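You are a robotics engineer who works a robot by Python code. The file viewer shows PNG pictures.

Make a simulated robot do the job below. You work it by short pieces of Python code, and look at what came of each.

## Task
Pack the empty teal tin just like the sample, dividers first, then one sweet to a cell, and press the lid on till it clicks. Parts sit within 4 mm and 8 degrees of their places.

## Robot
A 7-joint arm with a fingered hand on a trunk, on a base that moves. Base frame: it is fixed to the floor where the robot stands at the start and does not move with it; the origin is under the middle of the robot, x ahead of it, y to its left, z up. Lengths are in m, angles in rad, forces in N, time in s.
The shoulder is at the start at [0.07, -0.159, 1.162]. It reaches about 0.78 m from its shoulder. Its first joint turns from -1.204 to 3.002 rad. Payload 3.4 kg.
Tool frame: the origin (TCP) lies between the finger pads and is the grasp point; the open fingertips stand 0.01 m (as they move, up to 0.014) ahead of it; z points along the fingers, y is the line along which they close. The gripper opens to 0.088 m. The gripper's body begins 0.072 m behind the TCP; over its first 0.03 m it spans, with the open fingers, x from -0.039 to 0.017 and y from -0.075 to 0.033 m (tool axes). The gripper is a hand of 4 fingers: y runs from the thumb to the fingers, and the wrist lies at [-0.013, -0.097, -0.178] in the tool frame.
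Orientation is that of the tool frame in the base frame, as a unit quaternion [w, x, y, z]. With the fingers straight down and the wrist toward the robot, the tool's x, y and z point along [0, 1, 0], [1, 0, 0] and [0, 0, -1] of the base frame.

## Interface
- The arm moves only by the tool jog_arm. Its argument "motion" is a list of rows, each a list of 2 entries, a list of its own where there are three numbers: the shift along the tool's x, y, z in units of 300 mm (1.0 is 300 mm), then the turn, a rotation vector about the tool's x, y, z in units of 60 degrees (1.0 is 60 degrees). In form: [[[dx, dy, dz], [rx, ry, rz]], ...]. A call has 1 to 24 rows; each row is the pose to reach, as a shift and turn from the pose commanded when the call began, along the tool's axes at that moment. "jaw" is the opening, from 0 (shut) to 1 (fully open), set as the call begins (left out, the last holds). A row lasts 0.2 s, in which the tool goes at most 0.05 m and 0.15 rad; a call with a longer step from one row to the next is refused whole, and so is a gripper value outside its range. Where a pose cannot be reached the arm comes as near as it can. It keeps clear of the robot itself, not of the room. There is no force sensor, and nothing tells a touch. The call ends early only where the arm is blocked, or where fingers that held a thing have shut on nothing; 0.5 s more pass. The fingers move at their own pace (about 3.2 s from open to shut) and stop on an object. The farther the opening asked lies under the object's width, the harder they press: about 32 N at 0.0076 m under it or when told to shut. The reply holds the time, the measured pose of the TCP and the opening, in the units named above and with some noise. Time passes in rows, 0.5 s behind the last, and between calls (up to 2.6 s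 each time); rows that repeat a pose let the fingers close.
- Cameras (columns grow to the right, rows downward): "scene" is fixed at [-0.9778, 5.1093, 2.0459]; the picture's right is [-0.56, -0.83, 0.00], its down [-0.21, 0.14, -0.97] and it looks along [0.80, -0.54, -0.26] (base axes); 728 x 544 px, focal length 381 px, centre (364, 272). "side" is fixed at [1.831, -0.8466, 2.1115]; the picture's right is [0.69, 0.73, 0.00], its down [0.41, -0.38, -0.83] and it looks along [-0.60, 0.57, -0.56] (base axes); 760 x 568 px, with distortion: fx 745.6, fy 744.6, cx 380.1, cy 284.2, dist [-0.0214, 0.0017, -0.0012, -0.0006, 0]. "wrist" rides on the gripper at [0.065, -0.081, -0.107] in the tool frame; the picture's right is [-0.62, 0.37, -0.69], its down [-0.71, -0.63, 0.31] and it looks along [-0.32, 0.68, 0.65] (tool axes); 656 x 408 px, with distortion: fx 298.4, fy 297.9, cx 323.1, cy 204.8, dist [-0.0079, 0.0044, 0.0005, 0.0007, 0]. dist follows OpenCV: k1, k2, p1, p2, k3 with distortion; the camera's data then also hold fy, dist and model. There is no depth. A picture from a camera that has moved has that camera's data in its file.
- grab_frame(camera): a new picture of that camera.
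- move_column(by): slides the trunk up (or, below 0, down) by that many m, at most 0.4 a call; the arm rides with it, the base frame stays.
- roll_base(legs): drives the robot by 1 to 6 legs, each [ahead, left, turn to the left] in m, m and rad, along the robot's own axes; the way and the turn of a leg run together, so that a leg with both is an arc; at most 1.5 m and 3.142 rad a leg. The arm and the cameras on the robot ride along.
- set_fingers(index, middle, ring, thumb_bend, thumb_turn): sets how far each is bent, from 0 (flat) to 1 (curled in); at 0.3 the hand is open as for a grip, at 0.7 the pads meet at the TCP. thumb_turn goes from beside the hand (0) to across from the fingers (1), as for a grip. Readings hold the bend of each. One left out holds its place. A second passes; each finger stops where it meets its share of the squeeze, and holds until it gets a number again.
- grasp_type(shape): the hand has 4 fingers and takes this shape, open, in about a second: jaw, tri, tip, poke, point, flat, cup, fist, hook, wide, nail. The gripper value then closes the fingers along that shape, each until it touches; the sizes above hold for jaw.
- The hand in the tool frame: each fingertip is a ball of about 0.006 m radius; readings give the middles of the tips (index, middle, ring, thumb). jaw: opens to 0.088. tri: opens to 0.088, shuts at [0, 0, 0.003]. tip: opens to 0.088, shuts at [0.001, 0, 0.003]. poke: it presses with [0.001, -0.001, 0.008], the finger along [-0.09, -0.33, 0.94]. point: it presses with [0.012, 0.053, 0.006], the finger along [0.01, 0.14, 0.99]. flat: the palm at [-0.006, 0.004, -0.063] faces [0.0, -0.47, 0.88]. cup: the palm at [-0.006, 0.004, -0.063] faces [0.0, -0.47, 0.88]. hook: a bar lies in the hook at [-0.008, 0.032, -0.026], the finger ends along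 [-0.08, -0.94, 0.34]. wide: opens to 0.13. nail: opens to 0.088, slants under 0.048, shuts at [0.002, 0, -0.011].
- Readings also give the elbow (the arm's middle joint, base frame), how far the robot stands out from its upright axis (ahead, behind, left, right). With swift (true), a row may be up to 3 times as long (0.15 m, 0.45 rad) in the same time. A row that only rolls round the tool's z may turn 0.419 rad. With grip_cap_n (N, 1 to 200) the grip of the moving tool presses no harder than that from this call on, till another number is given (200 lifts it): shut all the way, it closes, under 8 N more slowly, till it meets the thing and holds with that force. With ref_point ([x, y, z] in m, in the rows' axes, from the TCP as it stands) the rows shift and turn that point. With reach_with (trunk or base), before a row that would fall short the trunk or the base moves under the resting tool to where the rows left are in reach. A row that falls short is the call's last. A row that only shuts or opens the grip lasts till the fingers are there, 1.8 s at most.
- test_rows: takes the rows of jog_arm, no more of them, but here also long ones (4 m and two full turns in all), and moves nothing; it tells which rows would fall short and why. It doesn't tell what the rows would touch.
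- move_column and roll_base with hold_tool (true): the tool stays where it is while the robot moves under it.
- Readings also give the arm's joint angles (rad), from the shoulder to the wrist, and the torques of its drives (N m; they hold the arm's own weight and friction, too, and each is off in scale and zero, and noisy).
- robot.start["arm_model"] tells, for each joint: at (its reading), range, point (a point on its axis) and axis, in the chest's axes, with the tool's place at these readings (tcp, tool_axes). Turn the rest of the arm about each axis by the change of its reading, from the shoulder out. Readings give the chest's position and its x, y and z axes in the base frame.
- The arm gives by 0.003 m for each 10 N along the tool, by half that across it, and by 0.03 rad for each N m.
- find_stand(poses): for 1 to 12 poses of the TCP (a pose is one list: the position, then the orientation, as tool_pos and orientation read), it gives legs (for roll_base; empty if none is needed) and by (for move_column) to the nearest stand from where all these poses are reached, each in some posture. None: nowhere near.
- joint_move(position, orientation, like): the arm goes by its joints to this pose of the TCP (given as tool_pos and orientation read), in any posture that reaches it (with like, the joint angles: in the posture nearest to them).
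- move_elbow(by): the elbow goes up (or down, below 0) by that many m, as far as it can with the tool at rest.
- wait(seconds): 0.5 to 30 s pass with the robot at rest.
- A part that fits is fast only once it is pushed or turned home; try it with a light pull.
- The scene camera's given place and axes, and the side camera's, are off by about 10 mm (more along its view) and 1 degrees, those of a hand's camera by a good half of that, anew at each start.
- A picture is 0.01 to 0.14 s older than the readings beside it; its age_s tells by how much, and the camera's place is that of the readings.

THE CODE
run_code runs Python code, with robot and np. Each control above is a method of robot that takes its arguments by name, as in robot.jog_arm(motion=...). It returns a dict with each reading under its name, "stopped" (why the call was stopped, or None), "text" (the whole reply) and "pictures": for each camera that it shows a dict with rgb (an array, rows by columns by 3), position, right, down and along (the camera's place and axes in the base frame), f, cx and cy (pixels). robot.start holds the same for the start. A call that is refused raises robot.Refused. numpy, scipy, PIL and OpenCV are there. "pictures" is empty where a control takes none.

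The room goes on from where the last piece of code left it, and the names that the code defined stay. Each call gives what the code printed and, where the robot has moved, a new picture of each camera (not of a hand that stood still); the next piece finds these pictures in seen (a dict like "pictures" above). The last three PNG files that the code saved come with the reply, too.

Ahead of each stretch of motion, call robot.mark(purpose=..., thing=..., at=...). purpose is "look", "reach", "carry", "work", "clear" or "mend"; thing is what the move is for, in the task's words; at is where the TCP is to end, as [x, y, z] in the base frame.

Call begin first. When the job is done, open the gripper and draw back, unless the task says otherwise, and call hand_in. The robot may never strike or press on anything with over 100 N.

Request:
begin()

```text
The code runs in /workdir/runs/start0.
t: 0.0
tool_pos: [0.4942, -0.287, 1.284]
orientation: [-0.001, 0.707, 0.708, 0.001]
gripper_width: 0.0877
shape: jaw
bend: [0.3, 0.3, 0.3, 0.3, 0.97]
fingertips: [[0.0058, 0.0488, 0.0021], [-0.0088, 0.0494, 0.0029], [-0.0231, 0.0497, -0.0003], [0.0002, -0.0497, 0.0009]]
joint angles: [2.599, 1.021, 1.164, 1.459, 1.775, 1.518, -2.749]
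joint torques: [7.22, -6.1, 4.61, -1.94, -0.11, -0.4, 0.03]
elbow: [0.1654, -0.3845, 1.3022]
trunk travel left (down, up): [-0.785, 0.055]
robot x, y, heading: [0.0032, 0.0006, 0.0]
stands out: [0.558, 0.225, 0.222, 0.453]
chest position: [0.001, -0.0023, 1.161]
chest axes: [[1.0, 0.0, -0.0004], [0.0, 1.0, 0.0015], [0.0004, -0.0015, 1.0]]
at 0 s; pictures: scene, wrist, side
```

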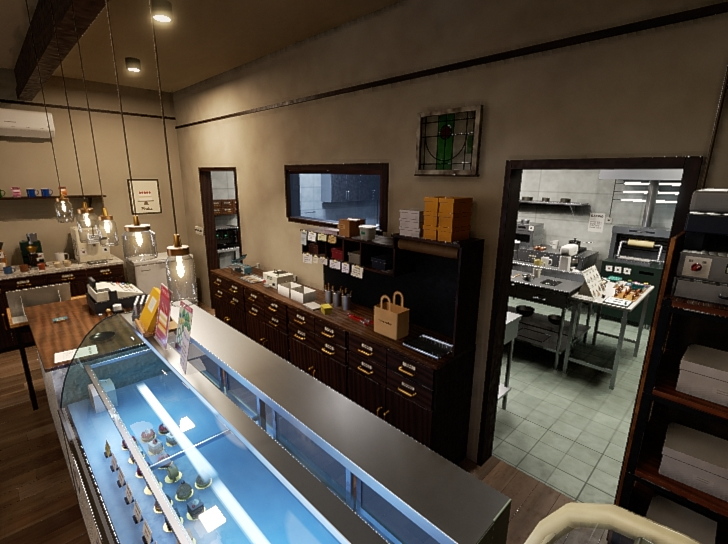

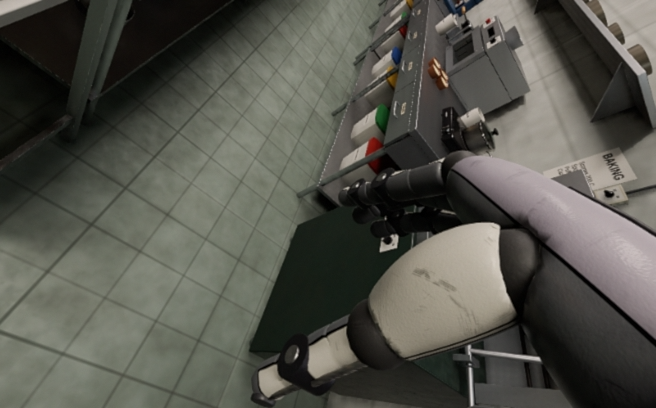

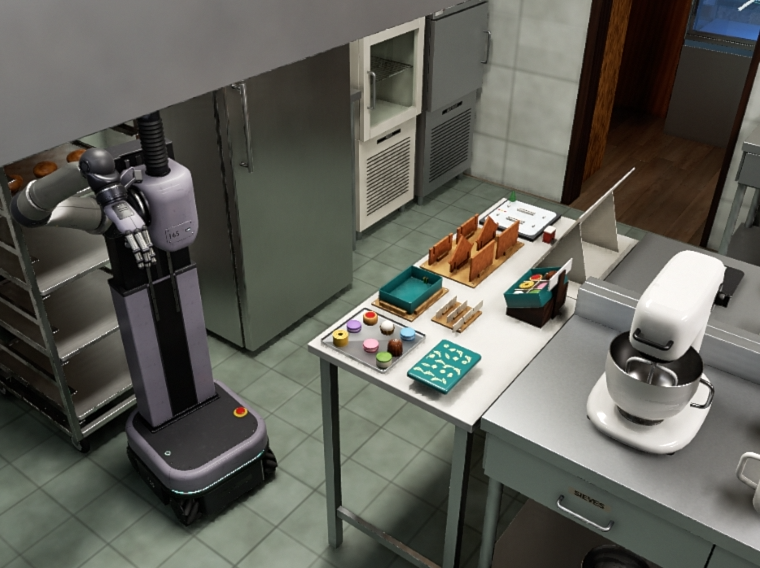

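```python
import cv2, json
from PIL import Image
print({k:(v if k!='pictures' else None) for k,v in robot.start.items()})
P=robot.start['pictures']
for c,p in P.items(): print(c,{k:v for k,v in p.items() if k!='rgb'})
def crop(p,x0,y0,x1,y1,s,name):
    im=p['rgb'] if isinstance(p,dict) else p
    c=cv2.resize(np.ascontiguousarray(im[y0:y1,x0:x1]),None,fx=s,fy=s,interpolation=cv2.INTER_CUBIC)
    Image.fromarray(c).save(name)
crop(P['side'],300,170,640,430,4,'a.png')
crop(P['scene'],560,240,680,330,10,'b.png')
crop(P['side'],490,245,590,335,12,'c.png')
```

```text
{'stopped': None, 'text': 't: 0.0\ntool_pos: [0.4942, -0.287, 1.284]\norientation: [-0.001, 0.707, 0.708, 0.001]\ngripper_width: 0.0877\nshape: jaw\nbend: [0.3, 0.3, 0.3, 0.3, 0.97]\nfingertips: [[0.0058, 0.0488, 0.0021], [-0.0088, 0.0494, 0.0029], [-0.0231, 0.0497, -0.0003], [0.0002, -0.0497, 0.0009]]\njoint angles: [2.599, 1.021, 1.164, 1.459, 1.775, 1.518, -2.749]\njoint torques: [7.22, -6.1, 4.61, -1.94, -0.11, -0.4, 0.03]\nelbow: [0.1654, -0.3845, 1.3022]\ntrunk travel left (down, up): [-0.785, 0.055]\nrobot x, y, heading: [0.0032, 0.0006, 0.0]\nstands out: [0.558, 0.225, 0.222, 0.453]\nchest position: [0.001, -0.0023, 1.161]\nchest axes: [[1.0, 0.0, -0.0004], [0.0, 1.0, 0.0015], [0.0004, -0.0015, 1.0]]', 't': 0.0, 'tool_pos': [0.4942, -0.287, 1.284], 'orientation': [-0.001, 0.707, 0.708, 0.001], 'gripper_width': 0.0877, 'shape': 'jaw', 'bend': [0.3, 0.3, 0.3, 0.3, 0.97], 'fingertips': [[0.0058, 0.0488, 0.0021], [-0.0088, 0.0494, 0.0029], [-0.0231, 0.0497, -0.0003], [0.0002, -0.0497, 0.0009]], 'joint angles': [2.599, 1.021, 1.164, 1.459, 1.775, 1.518, -2.749], 'joint torques': [7.22, -6.1, 4.61, -1.94, -0.11, -0.4, 0.03], 'elbow': [0.1654, -0.3845, 1.3022], 'trunk travel left (down, up)': [-0.785, 0.055],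 'robot x, y, heading': [0.0032, 0.0006, 0.0], 'stands out': [0.558, 0.225, 0.222, 0.453], 'chest position': [0.001, -0.0023, 1.161], 'chest axes': [[1.0, 0.0, -0.0004], [0.0, 1.0, 0.0015], [0.0004, -0.0015, 1.0]], 'pictures': None, 'arm_model': {'at': [2.59932, 1.02067, 1.16413, 1.4591, 1.77535, 1.51896, -2.74837], 'range': [[-1.15192, 2.96706], [-0.40143, 2.56563], [-2.56563, 2.56563], [0.03491, 2.51327], [-2.86234, 2.86234], [-2.00713, 2.00713], [-3.00197, 3.00197]], 'point': [[0.0696, -0.0903, 0.0004], [0.0696, -0.157, 0.0005], [0.0922, -0.2285, 0.0382], [0.1662, -0.3815, 0.1395], [0.2434, -0.3714, 0.1988], [0.396, -0.2953, 0.3008], [0.4291, -0.2953, 0.2568]], 'axis': [[0.0, -1.0, 0.0015], [0.8568, -0.0008, -0.5157], [0.2696, -0.8517, 0.4493], [-0.6129, 0.208, 0.7622], [0.7681, 0.383, 0.5131], [-0.3058, 0.9235, -0.2315], [0.6016, -0.001, -0.7988]], 'slides': [False, False, False, False, False, False, False], 'tcp': [0.4929, -0.2829, 0.1229], 'tool_axes': [[0.0002, 1.0, -0.0011], [1.0, -0.0002, -0.0002], [-0.0002, -0.0011, -1.0]]}}
scene {'position': array([-0.9778,  5.1093,  2.0459]), 'right': array([-0.5601, -0.8284,  0.    ]), 'down': array([-0.2142,  0.1448, -0.966 ]), 'along': array([ 0.8003, -0.541 , -0.2586]), 'f': 381.1, 'cx': 364.0, 'cy': 272.0, 'age_s': 0.121}
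wrist {'position': array([ 0.4111, -0.2228,  1.3924]), 'right': array([ 0.3697, -0.6216,  0.6905]), 'down': array([-0.6302, -0.7139, -0.3053]), 'along': array([ 0.6828, -0.3223, -0.6557]), 'f': 298.4, 'cx': 323.1, 'cy': 204.8, 'fy': 297.9, 'dist': array([-0.0079,  0.0044,  0.0005,  0.0007,  0.    ]), 'model': 'radial', 'age_s': 0.11}
side {'position': array([ 1.831 , -0.8466,  2.1115]), 'right': array([0.6881, 0.7256, 0.    ]), 'down': array([ 0.4053, -0.3844, -0.8294]), 'along': array([-0.6018,  0.5707, -0.5586]), 'f': 745.6, 'cx': 380.1, 'cy': 284.2, 'fy': 744.6, 'dist': array([-0.0214,  0.0017, -0.0012, -0.0006,  0.    ]), 'model': 'radial', 'age_s': 0.128}
at 0 s; pictures: a.png, b.png, c.png
```

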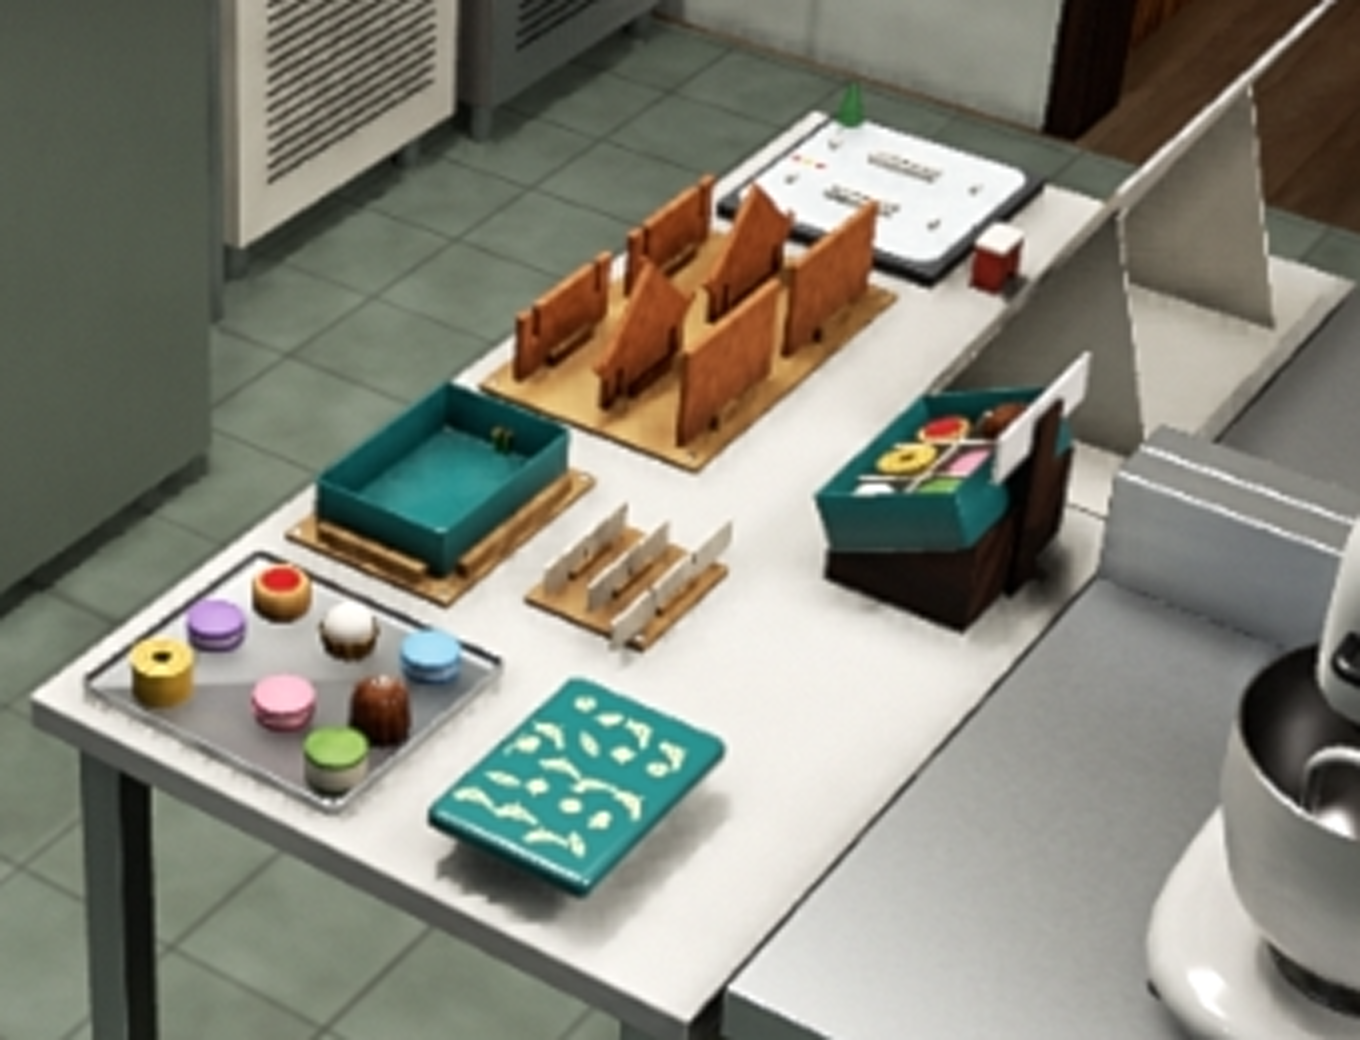

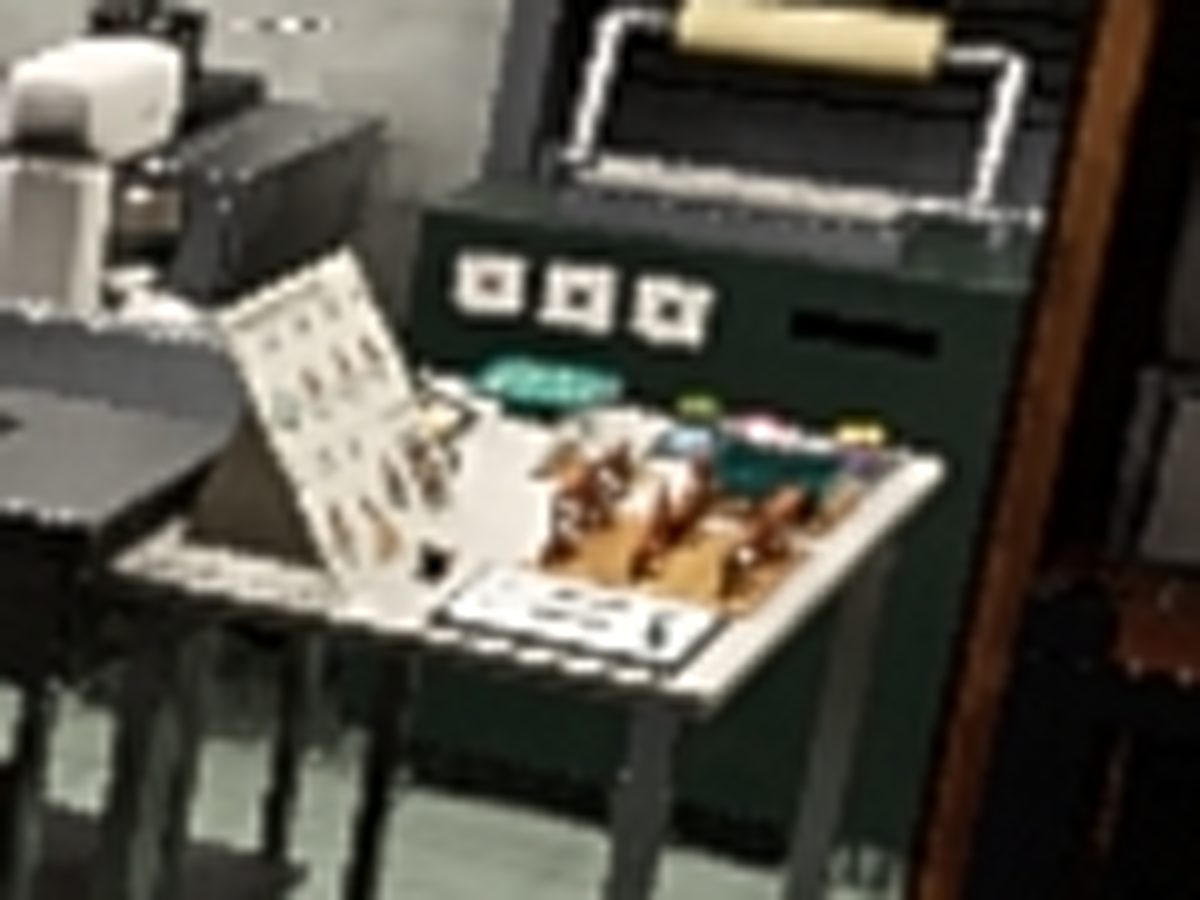

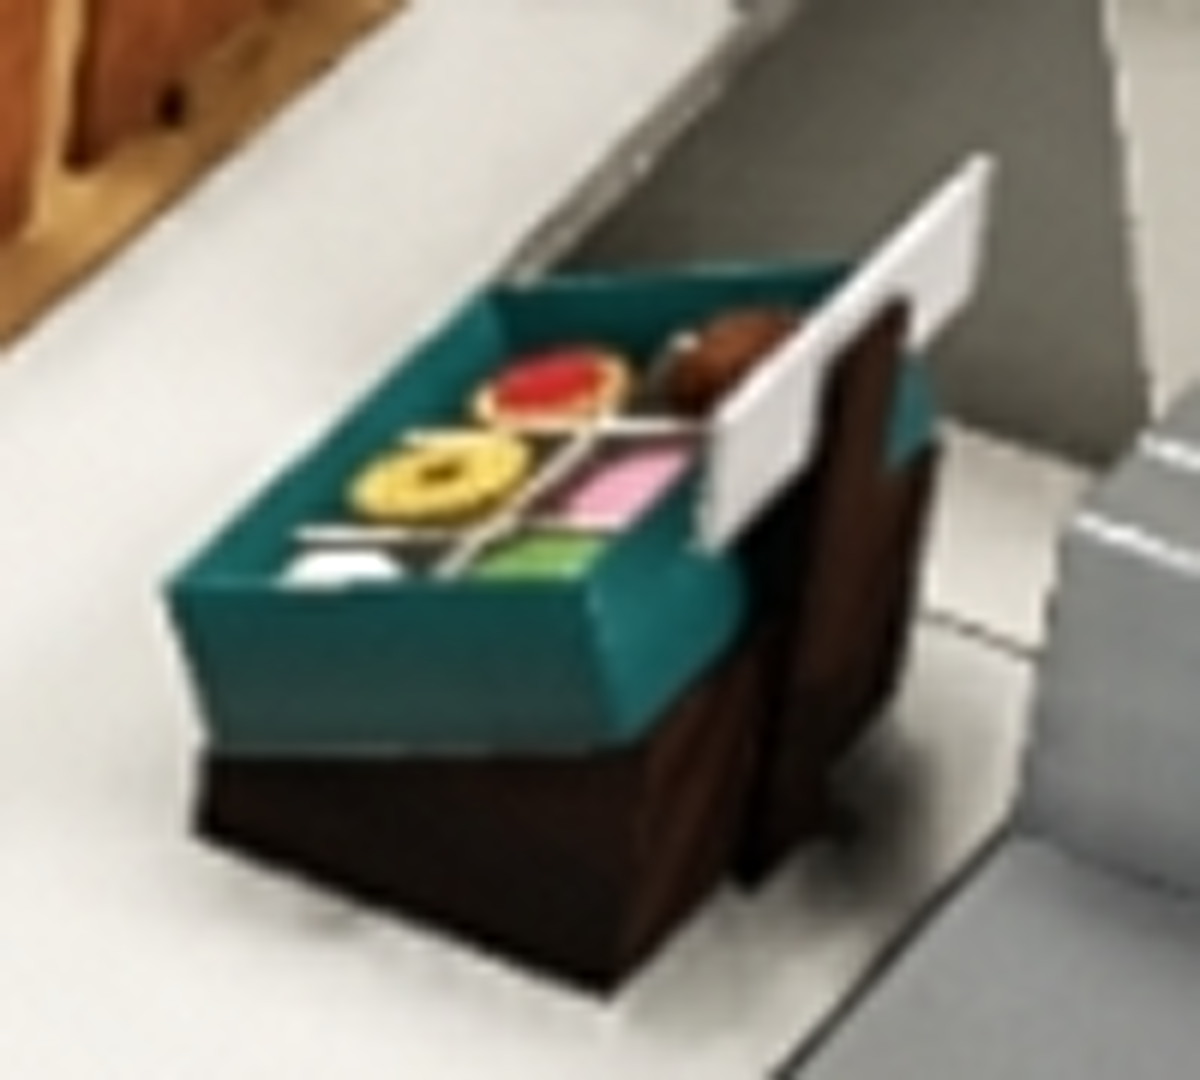

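```python
from scipy.spatial.transform import Rotation as Rot
from scipy.optimize import least_squares
np.set_printoptions(precision=4,suppress=True,linewidth=150)
def KD(p):
    K=np.array([[p['f'],0,p['cx']],[0,p.get('fy',p['f']),p['cy']],[0,0,1.]])
    D=np.array(p.get('dist',np.zeros(5)),float)
    return K,D
def Rc(p): return np.stack([p['right'],p['down'],p['along']],1)
def ray(p,u,v):
    K,D=KD(p)
    x=cv2.undistortPoints(np.array([[[u,v]]],float),K,D)[0,0]
    d=Rc(p)@np.array([x[0],x[1],1]); return np.array(p['position'],float),d/np.linalg.norm(d)
def onz(p,u,v,z):
    o,d=ray(p,u,v); return o+d*(z-o[2])/d[2]
def proj(p,X):
    X=np.atleast_2d(np.array(X,float)); K,D=KD(p)
    Y=(X-p['position'])@Rc(p)
    return cv2.projectPoints(Y,np.zeros(3),np.zeros(3),K,D)[0][:,0]
def tri(obs):
    A=np.zeros((3,3));b=np.zeros(3)
    for p,u,v in obs:
        o,d=ray(p,u,v);M=np.eye(3)-np.outer(d,d);A+=M;b+=M@o
    X=np.linalg.solve(A,b)
    return X,[ (proj(p,X)[0]-[u,v]).round(1) for p,u,v in obs]
def avg(cam,n=8):
    fs=[robot.grab_frame(camera=cam) for i in range(n)]
    ps=[f['pictures'][cam] for f in fs]
    p=dict(ps[0]); p['rgb']=np.mean([q['rgb'].astype(float) for q in ps],0).round().astype(np.uint8)
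    for k in ['position','right','down','along']: p[k]=np.mean([q[k] for q in ps],0)
    p['fs']=[{k:v for k,v in f.items() if k!='pictures'} for f in fs]
    return p
S0=avg('side',10)
print(S0['fs'][0], S0['fs'][-1])
S=S0
print('leg',onz(S,335,546,0))
for z in [0.8,0.85,0.9,0.95]:
    print(z,onz(S,308,344,z),onz(S,472,425,z),onz(S,504,198,z),onz(S,638,240,z))
print(tri([(S,308,344),(P['scene'],654,286)]))
print(tri([(S,504,198),(P['scene'],630.5,309.5)]))
crop(S,300,250,500,410,6,'a.png')
crop(S,365,255,495,345,10,'b.png')
crop(S,0,100,400,568,2.5,'c.png')
```

```text
{'stopped': None, 'text': 'taken', 'taken': ''} {'stopped': None, 'text': 'taken', 'taken': ''}
leg [0.5898 0.1232 0.    ]
0.8 [0.4974 0.1385 0.8   ] [1.0247 0.2299 0.8   ] [0.3161 1.24   0.8   ] [0.8342 1.3299 0.8   ]
0.85 [0.5482 0.1009 0.85  ] [1.0555 0.1888 0.85  ] [0.3739 1.1604 0.85  ] [0.8722 1.2469 0.85  ]
0.9 [0.5991 0.0633 0.9   ] [1.0862 0.1478 0.9   ] [0.4316 1.0809 0.9   ] [0.9102 1.164  0.9   ]
0.95 [0.6499 0.0258 0.95  ] [1.1169 0.1067 0.95  ] [0.4894 1.0013 0.95  ] [0.9482 1.081  0.95  ]
(array([0.5546, 0.1296, 0.8113]), [array([10.4,  7.6]), array([ 3.7, -1.1])])
(array([0.3616, 1.2165, 0.8128]), [array([5.9, 3. ]), array([ 3.2, -0.4])])
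at 0 s; pictures: a.png, b.png, c.png
```

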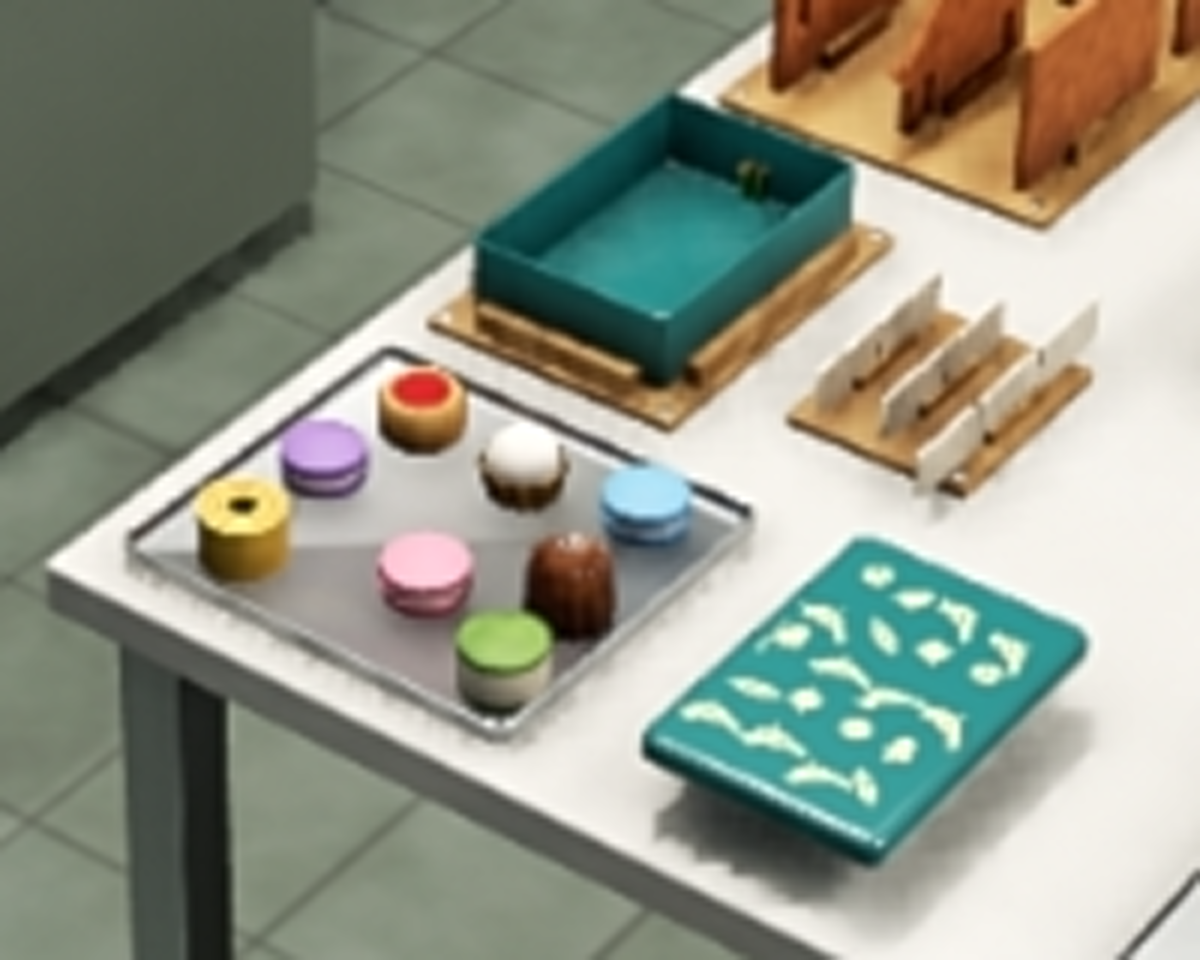

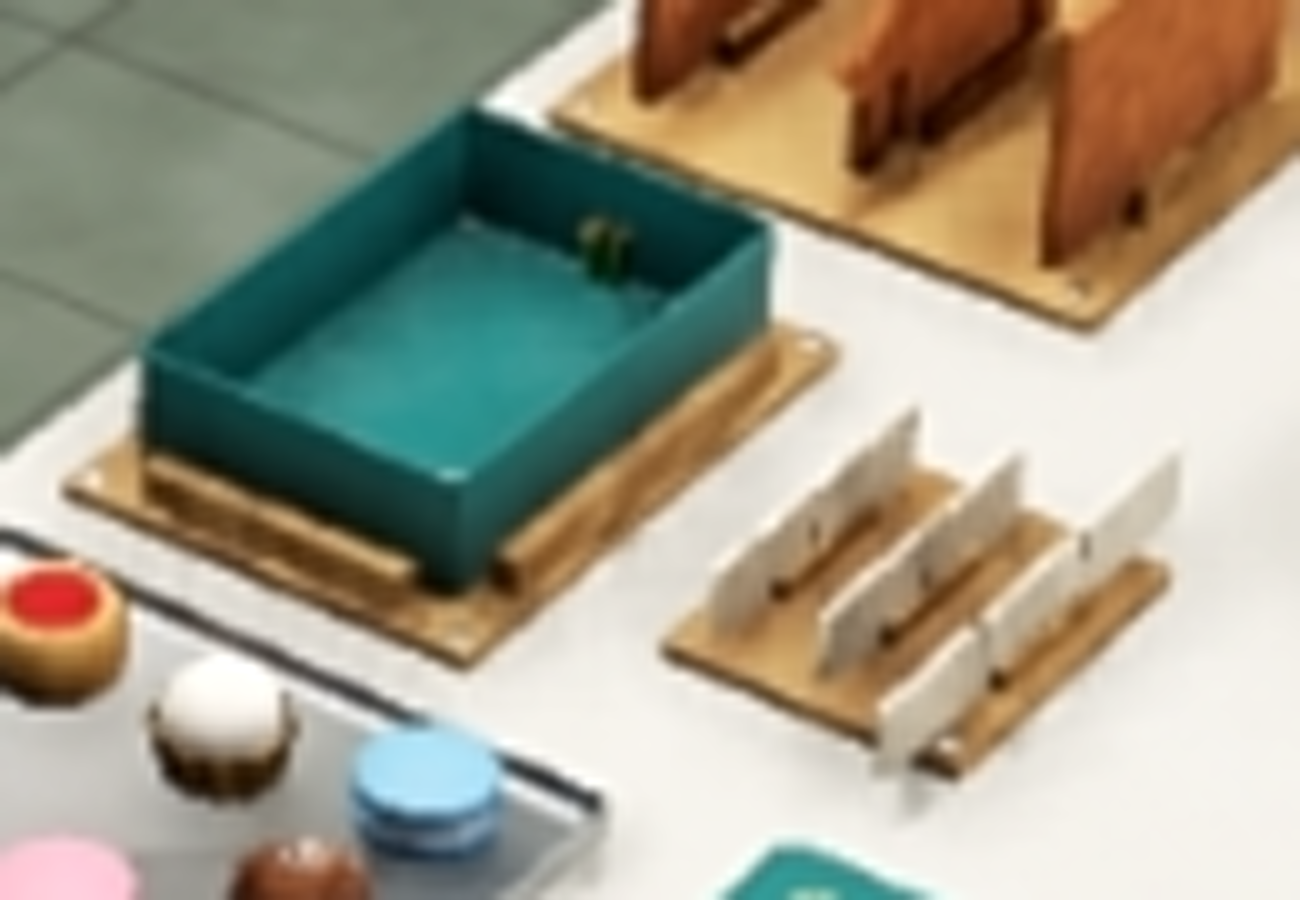

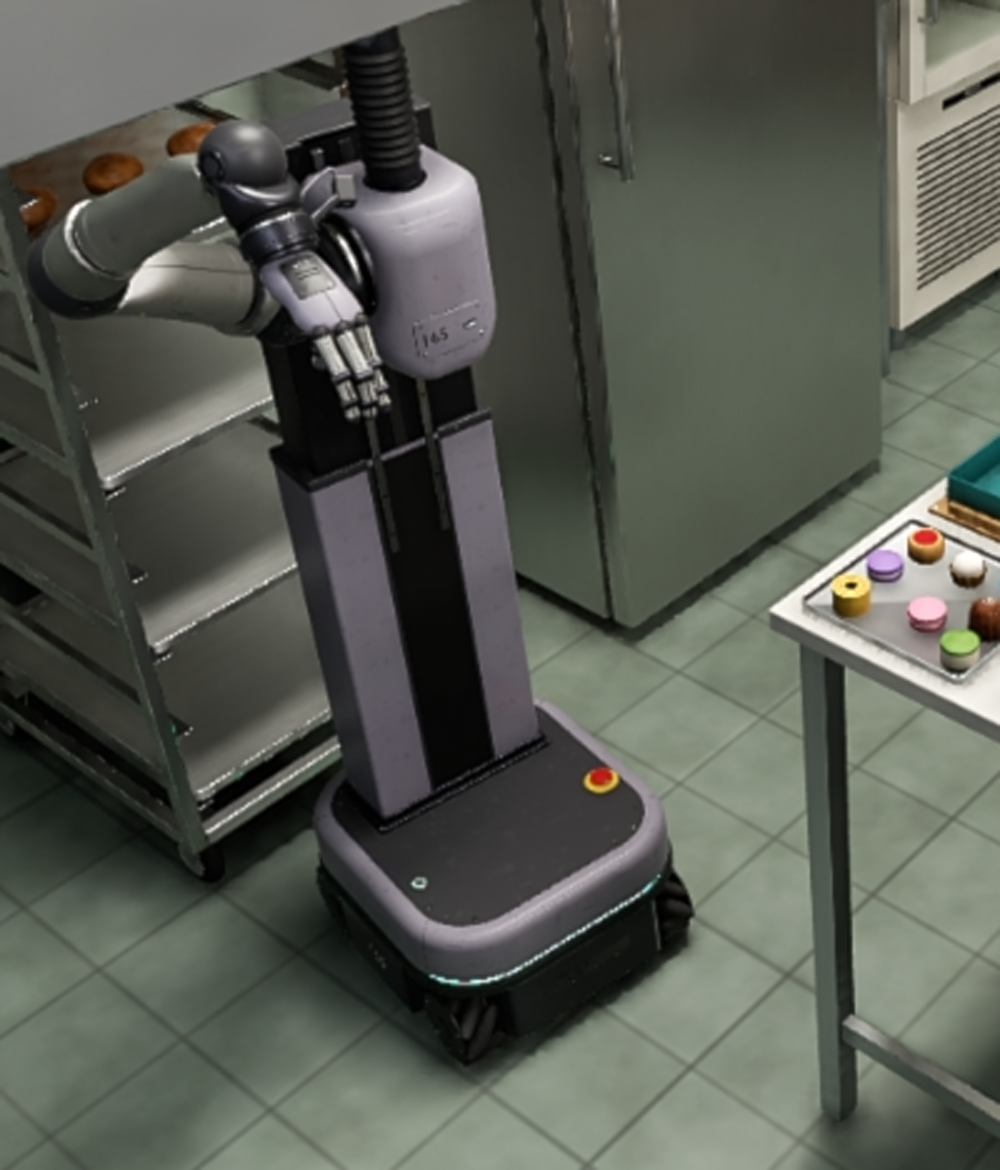

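```python
th=np.radians(9.6); O=np.array([0.548,0.101,0]); 
RT=Rot.from_euler('z',th).as_matrix()
def T2B(x): return np.array(x,float)@RT.T+O
def B2T(x): return (np.array(x,float)-O)@RT
def ortho(p,x0,x1,y0,y1,z,res,name=None,grid=0.05):
    # picture: up = +x table, left = +y table
    xs=np.arange(x1,x0,-res); ys=np.arange(y1,y0,-res)
    X,Y=np.meshgrid(xs,ys,indexing='ij')
    W=T2B(np.stack([X.ravel(),Y.ravel(),np.full(X.size,z)],1))
    K,D=KD(p); C=(W-p['position'])@Rc(p); x=C[:,0]/C[:,2]; y=C[:,1]/C[:,2]; r2=x*x+y*y
    k=1+D[0]*r2+D[1]*r2*r2
    u=K[0,0]*(x*k+2*D[2]*x*y+D[3]*(r2+2*x*x))+K[0,2]; v=K[1,1]*(y*k+D[2]*(r2+2*y*y)+2*D[3]*x*y)+K[1,2]
    u[C[:,2]<0.01]=-50
    im=cv2.remap(p['rgb'],u.reshape(X.shape).astype('f4'),v.reshape(X.shape).astype('f4'),cv2.INTER_CUBIC)
    if grid:
        ov=im.copy()
        for g in np.arange(np.ceil(x0/grid)*grid,x1,grid):
            r=int(round((x1-g)/res)); cv2.line(ov,(0,r),(im.shape[1],r),(255,0,255),1); cv2.putText(im,'%.3f'%g,(2,r-2),0,0.4,(255,0,0),1); cv2.putText(ov,'%.3f'%g,(2,r-2),0,0.4,(255,0,0),1)
        for g in np.arange(np.ceil(y0/grid)*grid,y1,grid):
            c=int(round((y1-g)/res)); cv2.line(ov,(c,0),(c,im.shape[0]),(255,0,255),1); cv2.putText(im,'%.3f'%g,(c+2,12),0,0.4,(255,0,0),1); cv2.putText(ov,'%.3f'%g,(c+2,12),0,0.4,(255,0,0),1)
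        im=cv2.addWeighted(im,0.65,ov,0.35,0)
    if name: Image.fromarray(im).save(name)
    return im
ortho(S,-0.1,0.6,-0.05,0.8,0.85,0.0007,'a.png')
ortho(S,-1.5,0.6,-0.8,1.6,0.0,0.0025,'b.png',0.2)
for n,u,v,z in [('rim1',379.4,290.4,.905),('rim2',411.3,303.3,.905),('rim3',442.3,277.5,.905),('rim4',412.2,265.5,.905),('lid1',407.5,373,.905),('lid2',446,390,.905),('lid3',481,355.5,.905),('lid4',443.5,339.3,.905),('L1',452.5,326,.89),('L2',483,300.5,.89),('s1',447,317.5,.89),('s2',467,300.5,.89),('s1',436,313,.89),('s2',456.7,296,.89)]:
    print(n,B2T(onz(S,u,v,z)))
print(B2T([0,0,0]))
```

```text
rim1 [0.0485 0.2572 0.905 ]
rim2 [0.158  0.2598 0.905 ]
rim3 [0.1558 0.4217 0.905 ]
rim4 [0.0476 0.4225 0.905 ]
lid1 [0.3204 0.011  0.905 ]
lid2 [0.4299 0.0156 0.905 ]
lid3 [0.4307 0.1783 0.905 ]
lid4 [0.3183 0.1771 0.905 ]
L1 [0.2963 0.2572 0.89  ]
L2 [0.3014 0.4109 0.89  ]
s1 [0.2634 0.2809 0.89  ]
s2 [0.2649 0.3836 0.89  ]
s1 [0.2276 0.2803 0.89  ]
s2 [0.2296 0.385  0.89  ]
[-0.5572 -0.0082  0.    ]
at 0 s; pictures: a.png, b.png
```

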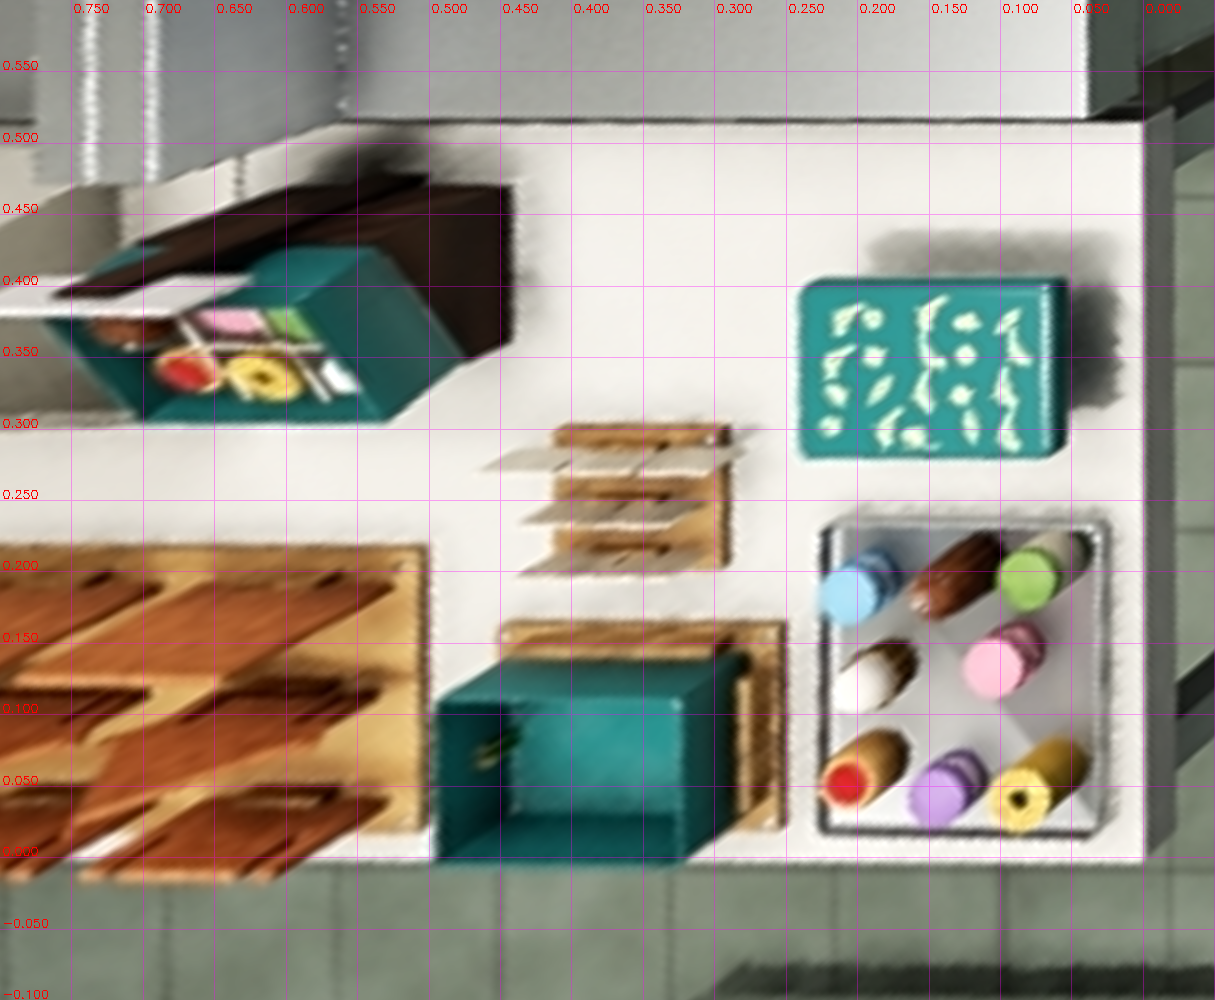

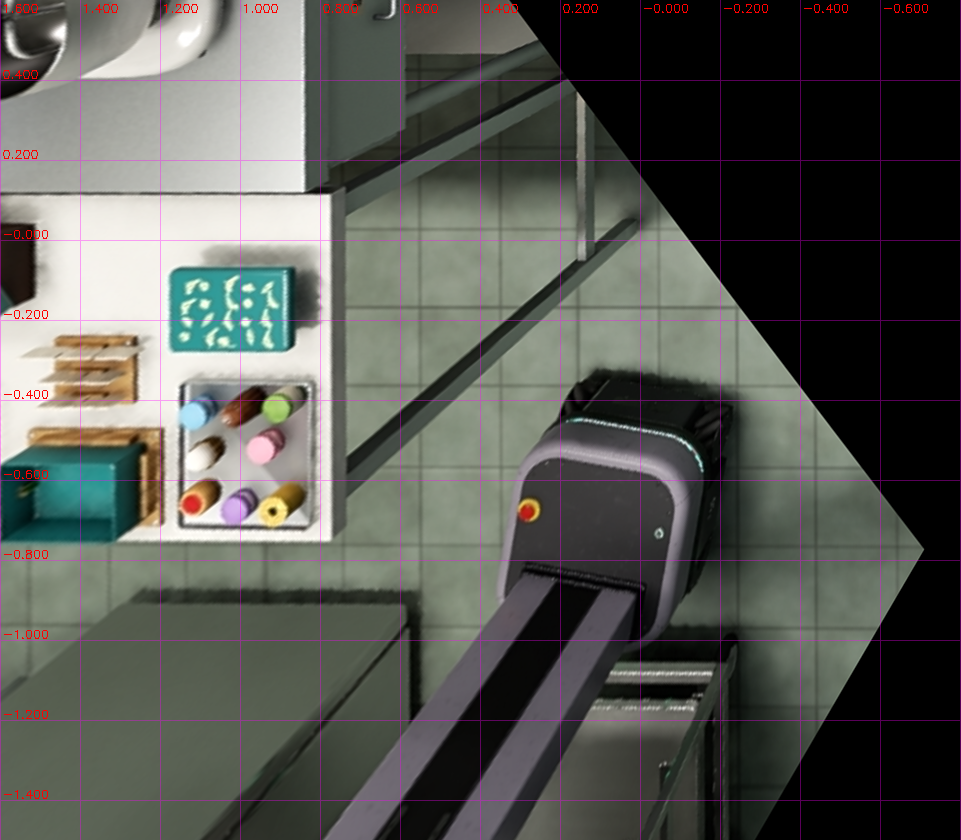

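```python
AM=robot.start['arm_model']
q0=np.array(AM['at']); QR=np.array(AM['range']); AP=np.array(AM['point']); AX=np.array(AM['axis']); AX/=np.linalg.norm(AX,axis=1)[:,None]
def fk(q):
    R=np.eye(3);t=np.zeros(3);pts=[]
    for i in range(7):
        pts.append(R@AP[i]+t)
        Ri=Rot.from_rotvec(AX[i]*(q[i]-q0[i])).as_matrix(); ti=AP[i]-Ri@AP[i]
        t=R@ti+t;R=R@Ri
    return R@np.array(AM['tcp'])+t,R@np.array(AM['tool_axes']).T,np.array(pts)
R0=np.array([[0,1,0],[1,0,0],[0,0,-1.]]).T
def Ryaw(d): return Rot.from_euler('z',d,degrees=True).as_matrix()@R0
def quat(R):
    x,y,z,w=Rot.from_matrix(R).as_quat(); return [w,x,y,z]
def q2R(q): return Rot.from_quat([q[1],q[2],q[3],q[0]]).as_matrix()
def ik(p,R,qs):
    mid=QR.mean(1);half=(QR[:,1]-QR[:,0])/2
    def f(q):
        a,b,_=fk(q)
        return np.r_[(a-p)*100,Rot.from_matrix(b@R.T).as_rotvec()*30,((q-mid)/half)**3*0.3,(q-qs)*0.05]
    s=least_squares(f,np.clip(qs,QR[:,0]+1e-3,QR[:,1]-1e-3),bounds=(QR[:,0],QR[:,1]))
    return s.x,np.linalg.norm(s.fun[:3])/100
poses=[('long',[.30,.335,.885],0),('tin0',[.1,.34,.88],0),('tin45',[.1,.34,.88],45),('tin90',[.1,.37,.88],90),('tin135',[.1,.37,.88],135),('tin-45',[.075,.29,.88],-45),('sw',[.06,.06,.87],45),('sw',[.06,.06,.87],-45),('sw',[.2,.06,.87],45),('lid',[.375,.095,.9],0)]
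for st in [(-0.36,0.40,1.16),(-0.40,0.35,1.16)]:
    print(st)
    for n,p,y in poses:
        q=q0.copy(); pt=np.array(p)-st
        for s in np.linspace(.2,1,5):
            q,e=ik(np.array(AM['tcp'])*(1-s)+s*pt,Ryaw(y*s),q)
        print(n,y,q.round(2),round(e,4),'elbow',(fk(q)[2][3]+st).round(2))
print(robot.find_stand(poses=[list(T2B(p))+quat(RT@Ryaw(y)) for n,p,y in poses]))
```

```text
(-0.36, 0.4, 1.16)
long 0 [ 1.71  0.34  0.95  1.16  1.31  0.7  -2.03] 0.0 elbow [-0.02  0.17  1.18]
tin0 0 [ 1.9   0.65  0.85  2.15  0.75  1.04 -1.3 ] 0.0 elbow [-0.06  0.09  1.22]
tin45 45 [ 2.17  0.56  0.45  2.05  0.63  0.19 -1.74] 0.0 elbow [-0.08  0.1   1.28]
tin90 90 [ 2.07  0.42  0.49  1.72  0.03 -0.49 -1.69] 0.0 elbow [-0.05  0.14  1.26]
tin135 135 [ 1.68  0.47  1.06  1.34 -0.66 -1.22 -1.83] 0.0 elbow [-0.03  0.14  1.17]
tin-45 -45 [ 2.09  0.38  0.64  2.14  1.16  1.23 -0.58] 0.0 elbow [-0.05  0.15  1.27]
sw 45 [ 1.31  1.61  1.46  1.77 -1.1  -0.73 -0.93] 0.0 elbow [-0.27 -0.04  1.15]
sw -45 [ 1.74  1.5   0.99  2.16  0.66  1.24 -1.42] 0.0 elbow [-0.24 -0.03  1.15]
sw 45 [ 1.98  0.71  0.11  1.11  0.42 -0.74 -1.74] 0.0 elbow [-0.08  0.06  1.22]
lid 0 [ 1.46  0.56  1.43  0.6   1.57  0.7  -3.  ] 0.0245 elbow [-0.04  0.12  1.13]
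(-0.4, 0.35, 1.16)
long 0 [ 1.52  0.09  1.18  0.69  1.37  0.78 -2.32] 0.0001 elbow [-0.05  0.19  1.14]
tin0 0 [ 1.85  0.45  0.91  1.92  0.87  1.   -1.33] 0.0 elbow [-0.07  0.09  1.22]
tin45 45 [ 2.11  0.33  0.5   1.85  0.78  0.13 -1.71] 0.0 elbow [-0.09  0.12  1.28]
tin90 90 [ 1.96  0.28  0.6   1.48 -0.01 -0.57 -1.56] 0.0 elbow [-0.07  0.13  1.24]
tin135 135 [ 1.6   0.23  1.1   0.98 -0.61 -1.33 -1.87] 0.0 elbow [-0.05  0.15  1.16]
tin-45 -45 [ 1.99  0.26  0.76  1.91  1.27  1.26 -0.68] 0.0 elbow [-0.07  0.14  1.25]
sw 45 [ 2.4   0.87 -0.08  1.76  0.33 -0.38 -1.83] 0.0 elbow [-0.19 -0.02  1.27]
sw -45 [ 1.93  1.18  0.77  2.07  0.77  1.24 -1.21] 0.0 elbow [-0.21 -0.06  1.18]
sw 45 [ 2.06  0.8   0.33  1.61  1.57  0.02 -3.  ] 0.0509 elbow [-0.14 -0.    1.23]
lid 0 [ 1.45  0.37  1.44  0.42  1.57  0.69 -3.  ] 0.04 elbow [-0.06  0.12  1.12]
{'stopped': None, 'text': 'legs: [[0.225, 0.375, 0.0]]\nby: 0.0', 'legs': [[0.225, 0.375, 0.0]], 'by': 0.0, 'pictures': {}}
at 0 s; pictures: scene, wrist, side
```

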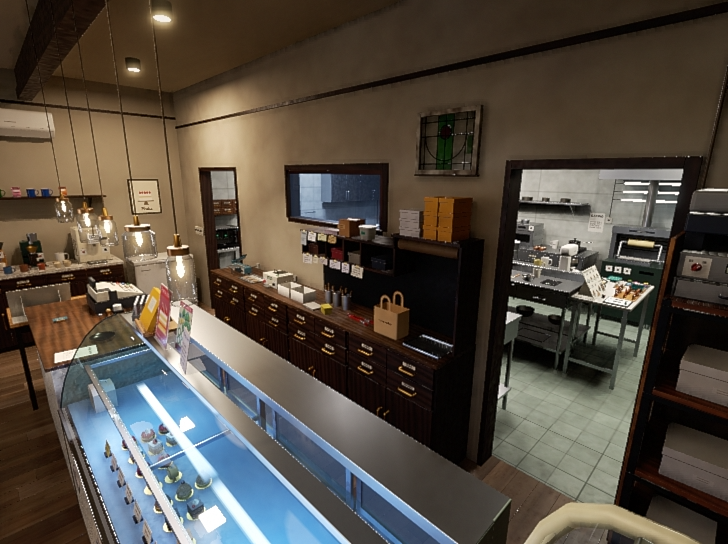

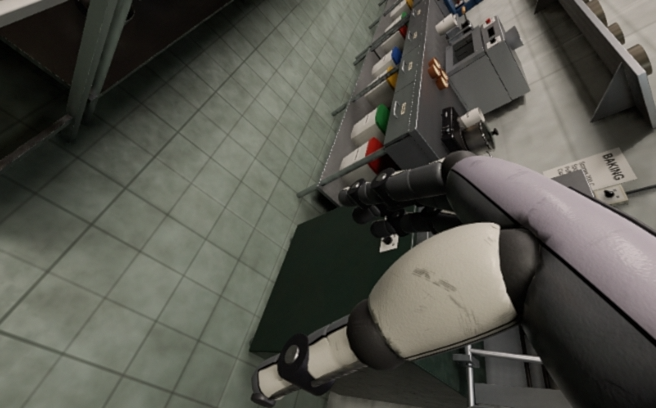

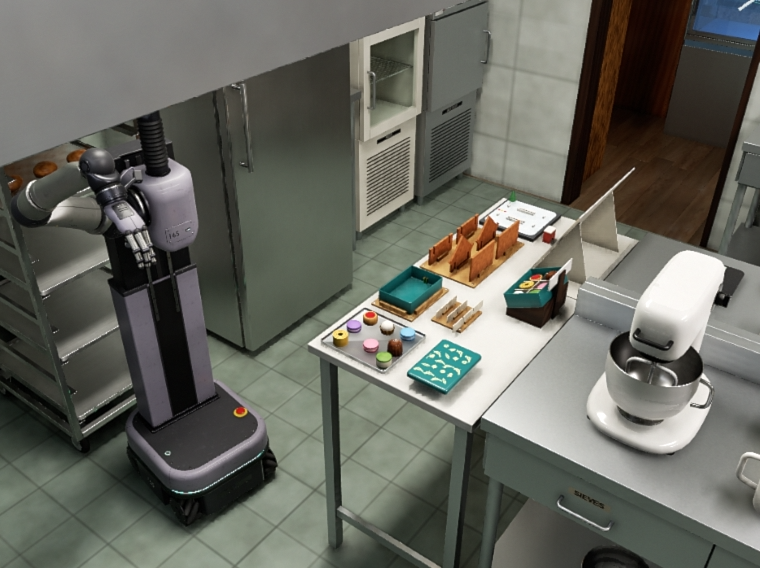

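```python
for st in [(-0.31,0.38,1.16),(-0.31,0.38,1.08)]:
    print(st)
    qh=np.array([1.9,.65,.85,2.15,.75,1.04,-1.3]); ph=np.array([.1,.34,.95])-st
    for n,p,y in poses+[('short',[.23,.33,.885],0),('sw',[.06,.19,.87],0),('sw',[.06,.19,.87],45),('tin45',[.075,.29,.88],45),('tin90',[.1,.31,.88],90)]:
        q=qh.copy(); pt=np.array(p)-st
        for s in np.linspace(0,1,6):
            q,e=ik(ph*(1-s)+s*pt,Ryaw(y*s),q)
        print(n,y,q.round(2),round(e,4),'elbow',(fk(q)[2][3]+st).round(2))
print(T2B([-0.31,0.38,0]))
```

```text
(-0.31, 0.38, 1.16)
long 0 [ 1.81  0.38  0.89  1.46  1.14  0.75 -1.74] 0.0 elbow [0.02 0.14 1.21]
tin0 0 [ 1.98  0.53  0.77  2.31  0.71  1.11 -1.06] 0.0 elbow [-0.    0.1   1.24]
tin45 45 [ 2.16  0.61  0.5   2.24  0.49  0.38 -1.61] 0.0 elbow [-0.03  0.07  1.27]
tin90 90 [ 2.01  0.59  0.67  1.94 -0.59 -0.37 -1.14] 0.0 elbow [-0.01  0.08  1.24]
tin135 135 [ 1.72  0.53  1.03  1.6  -0.71 -1.08 -1.7 ] 0.0 elbow [0.01 0.1  1.18]
tin-45 -45 [ 2.11  0.29  0.67  2.29  1.19  1.28 -0.39] 0.0 elbow [0.01 0.16 1.28]
sw 45 [ 1.13  1.76  1.57  2.   -1.14 -0.64 -0.88] 0.0 elbow [-0.26 -0.06  1.17]
sw -45 [ 1.68  1.62  1.    2.36  0.56  1.33 -1.37] 0.0 elbow [-0.23 -0.06  1.15]
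sw 45 [ 2.03  1.14  0.55  1.46 -0.56 -0.59 -1.17] 0.0 elbow [-0.11 -0.02  1.2 ]
lid 0 [ 1.53  0.69  1.3   0.86  1.6   0.69 -2.9 ] 0.0001 elbow [-0.01  0.07  1.14]
short 0 [ 1.89  0.51  0.85  1.81  0.94  0.86 -1.48] 0.0 elbow [0.01 0.11 1.22]
sw 0 [ 1.8   1.46  0.81  2.49  0.48  1.02 -1.75] 0.0001 elbow [-0.19 -0.05  1.15]
sw 45 [ 2.58  0.92 -0.15  2.29 -0.3   0.07 -1.24] 0.0001 elbow [-0.13 -0.    1.29]
tin45 45 [ 2.29  0.76  0.31  2.34  0.35  0.32 -1.62] 0.0 elbow [-0.07  0.04  1.28]
tin90 90 [ 1.99  0.83  0.7   1.95 -0.75 -0.53 -1.16] 0.0 elbow [-0.05  0.03  1.22]
(-0.31, 0.38, 1.08)
long 0 [ 1.93  0.45  1.    1.52  1.28  0.88 -1.9 ] 0.0 elbow [0.01 0.12 1.16]
tin0 0 [ 2.1   0.68  0.96  2.38  0.99  1.19 -1.3 ] 0.0001 elbow [-0.03  0.07  1.18]
tin45 45 [ 2.23  0.87  0.77  2.31  1.21  0.57 -2.33] 0.0 elbow [-0.07  0.02  1.18]
tin90 90 [ 2.34  0.5   0.54  2.   -0.16 -0.47 -1.37] 0.0 elbow [-0.04  0.1   1.24]
tin135 135 [ 1.93  0.55  1.02  1.66 -0.58 -1.17 -1.65] 0.0 elbow [-0.    0.1   1.16]
tin-45 -45 [ 2.31  0.44  0.8   2.36  1.39  1.36 -0.59] 0.0 elbow [-0.03  0.12  1.24]
sw 45 [ 1.37  1.85  1.63  2.07 -1.17 -0.9  -0.74] 0.0 elbow [-0.29 -0.05  1.09]
sw -45 [ 1.69  1.71  1.32  2.45  0.81  1.49 -1.56] 0.0001 elbow [-0.25 -0.06  1.07]
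sw 45 [ 2.42  0.56 -0.27  1.53  0.67 -0.73 -1.88] 0.0 elbow [-0.07  0.07  1.24]
lid 0 [ 1.68  0.73  1.32  0.93  1.6   0.85 -2.9 ] 0.0001 elbow [-0.01  0.06  1.1 ]
short 0 [ 2.01  0.6   0.99  1.87  1.13  0.98 -1.68] 0.0 elbow [-0.01  0.09  1.17]
sw 0 [ 1.89  1.52  1.1   2.51  0.91  1.15 -2.01] 0.0154 elbow [-0.2  -0.06  1.08]
sw 45 [ 0.38  1.71  2.57  2.45  1.39  0.71 -3.  ] 0.0134 elbow [-0.23 -0.06  1.11]
tin45 45 [ 2.12  1.22  0.9   2.41  1.27  0.74 -2.63] 0.0001 elbow [-0.13 -0.03  1.13]
tin90 90 [ 2.35  0.75  0.53  2.02 -0.42 -0.6  -1.28] 0.0 elbow [-0.07  0.04  1.21]
[0.179 0.424 0.   ]
at 0 s; pictures: none, as the robot has not moved
```

```python
goal=T2B([-0.33,0.365,0]); v=Rot.from_euler('z',-th/2).apply(goal)
robot.mark(purpose='reach',thing='long divider',at=list(goal+RT@np.array([0.494,-0.287,1.284])))
r=robot.roll_base(legs=[[float(v[0]),float(v[1]),float(th)]])
print(goal);print(r['text'])
```

```text
[0.1618 0.4059 0.    ]
t: 3.0
tool_pos: [0.6937, 0.2074, 1.2845]
orientation: [-0.001, 0.642, 0.767, 0.0]
gripper_width: 0.0875
shape: jaw
bend: [0.3, 0.3, 0.3, 0.3, 0.97]
fingertips: [[0.0058, 0.0488, 0.0021], [-0.0088, 0.0494, 0.0029], [-0.0231, 0.0497, -0.0003], [0.0002, -0.0497, 0.0009]]
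joint angles: [2.599, 1.019, 1.164, 1.457, 1.777, 1.518, -2.749]
joint torques: [7.13, -6.18, 4.73, -1.94, -0.1, -0.39, 0.02]
elbow: [0.3878, 0.0548, 1.3005]
trunk travel left (down, up): [-0.785, 0.055]
robot x, y, heading: [0.1586, 0.4025, 0.178]
stands out: [0.558, 0.235, 0.255, 0.452]
chest position: [0.1595, 0.4017, 1.1615]
chest axes: [[0.9846, 0.175, -0.0006], [-0.175, 0.9846, 0.0011], [0.0008, -0.001, 1.0]]
at 3 s; pictures: scene, wrist, side
```

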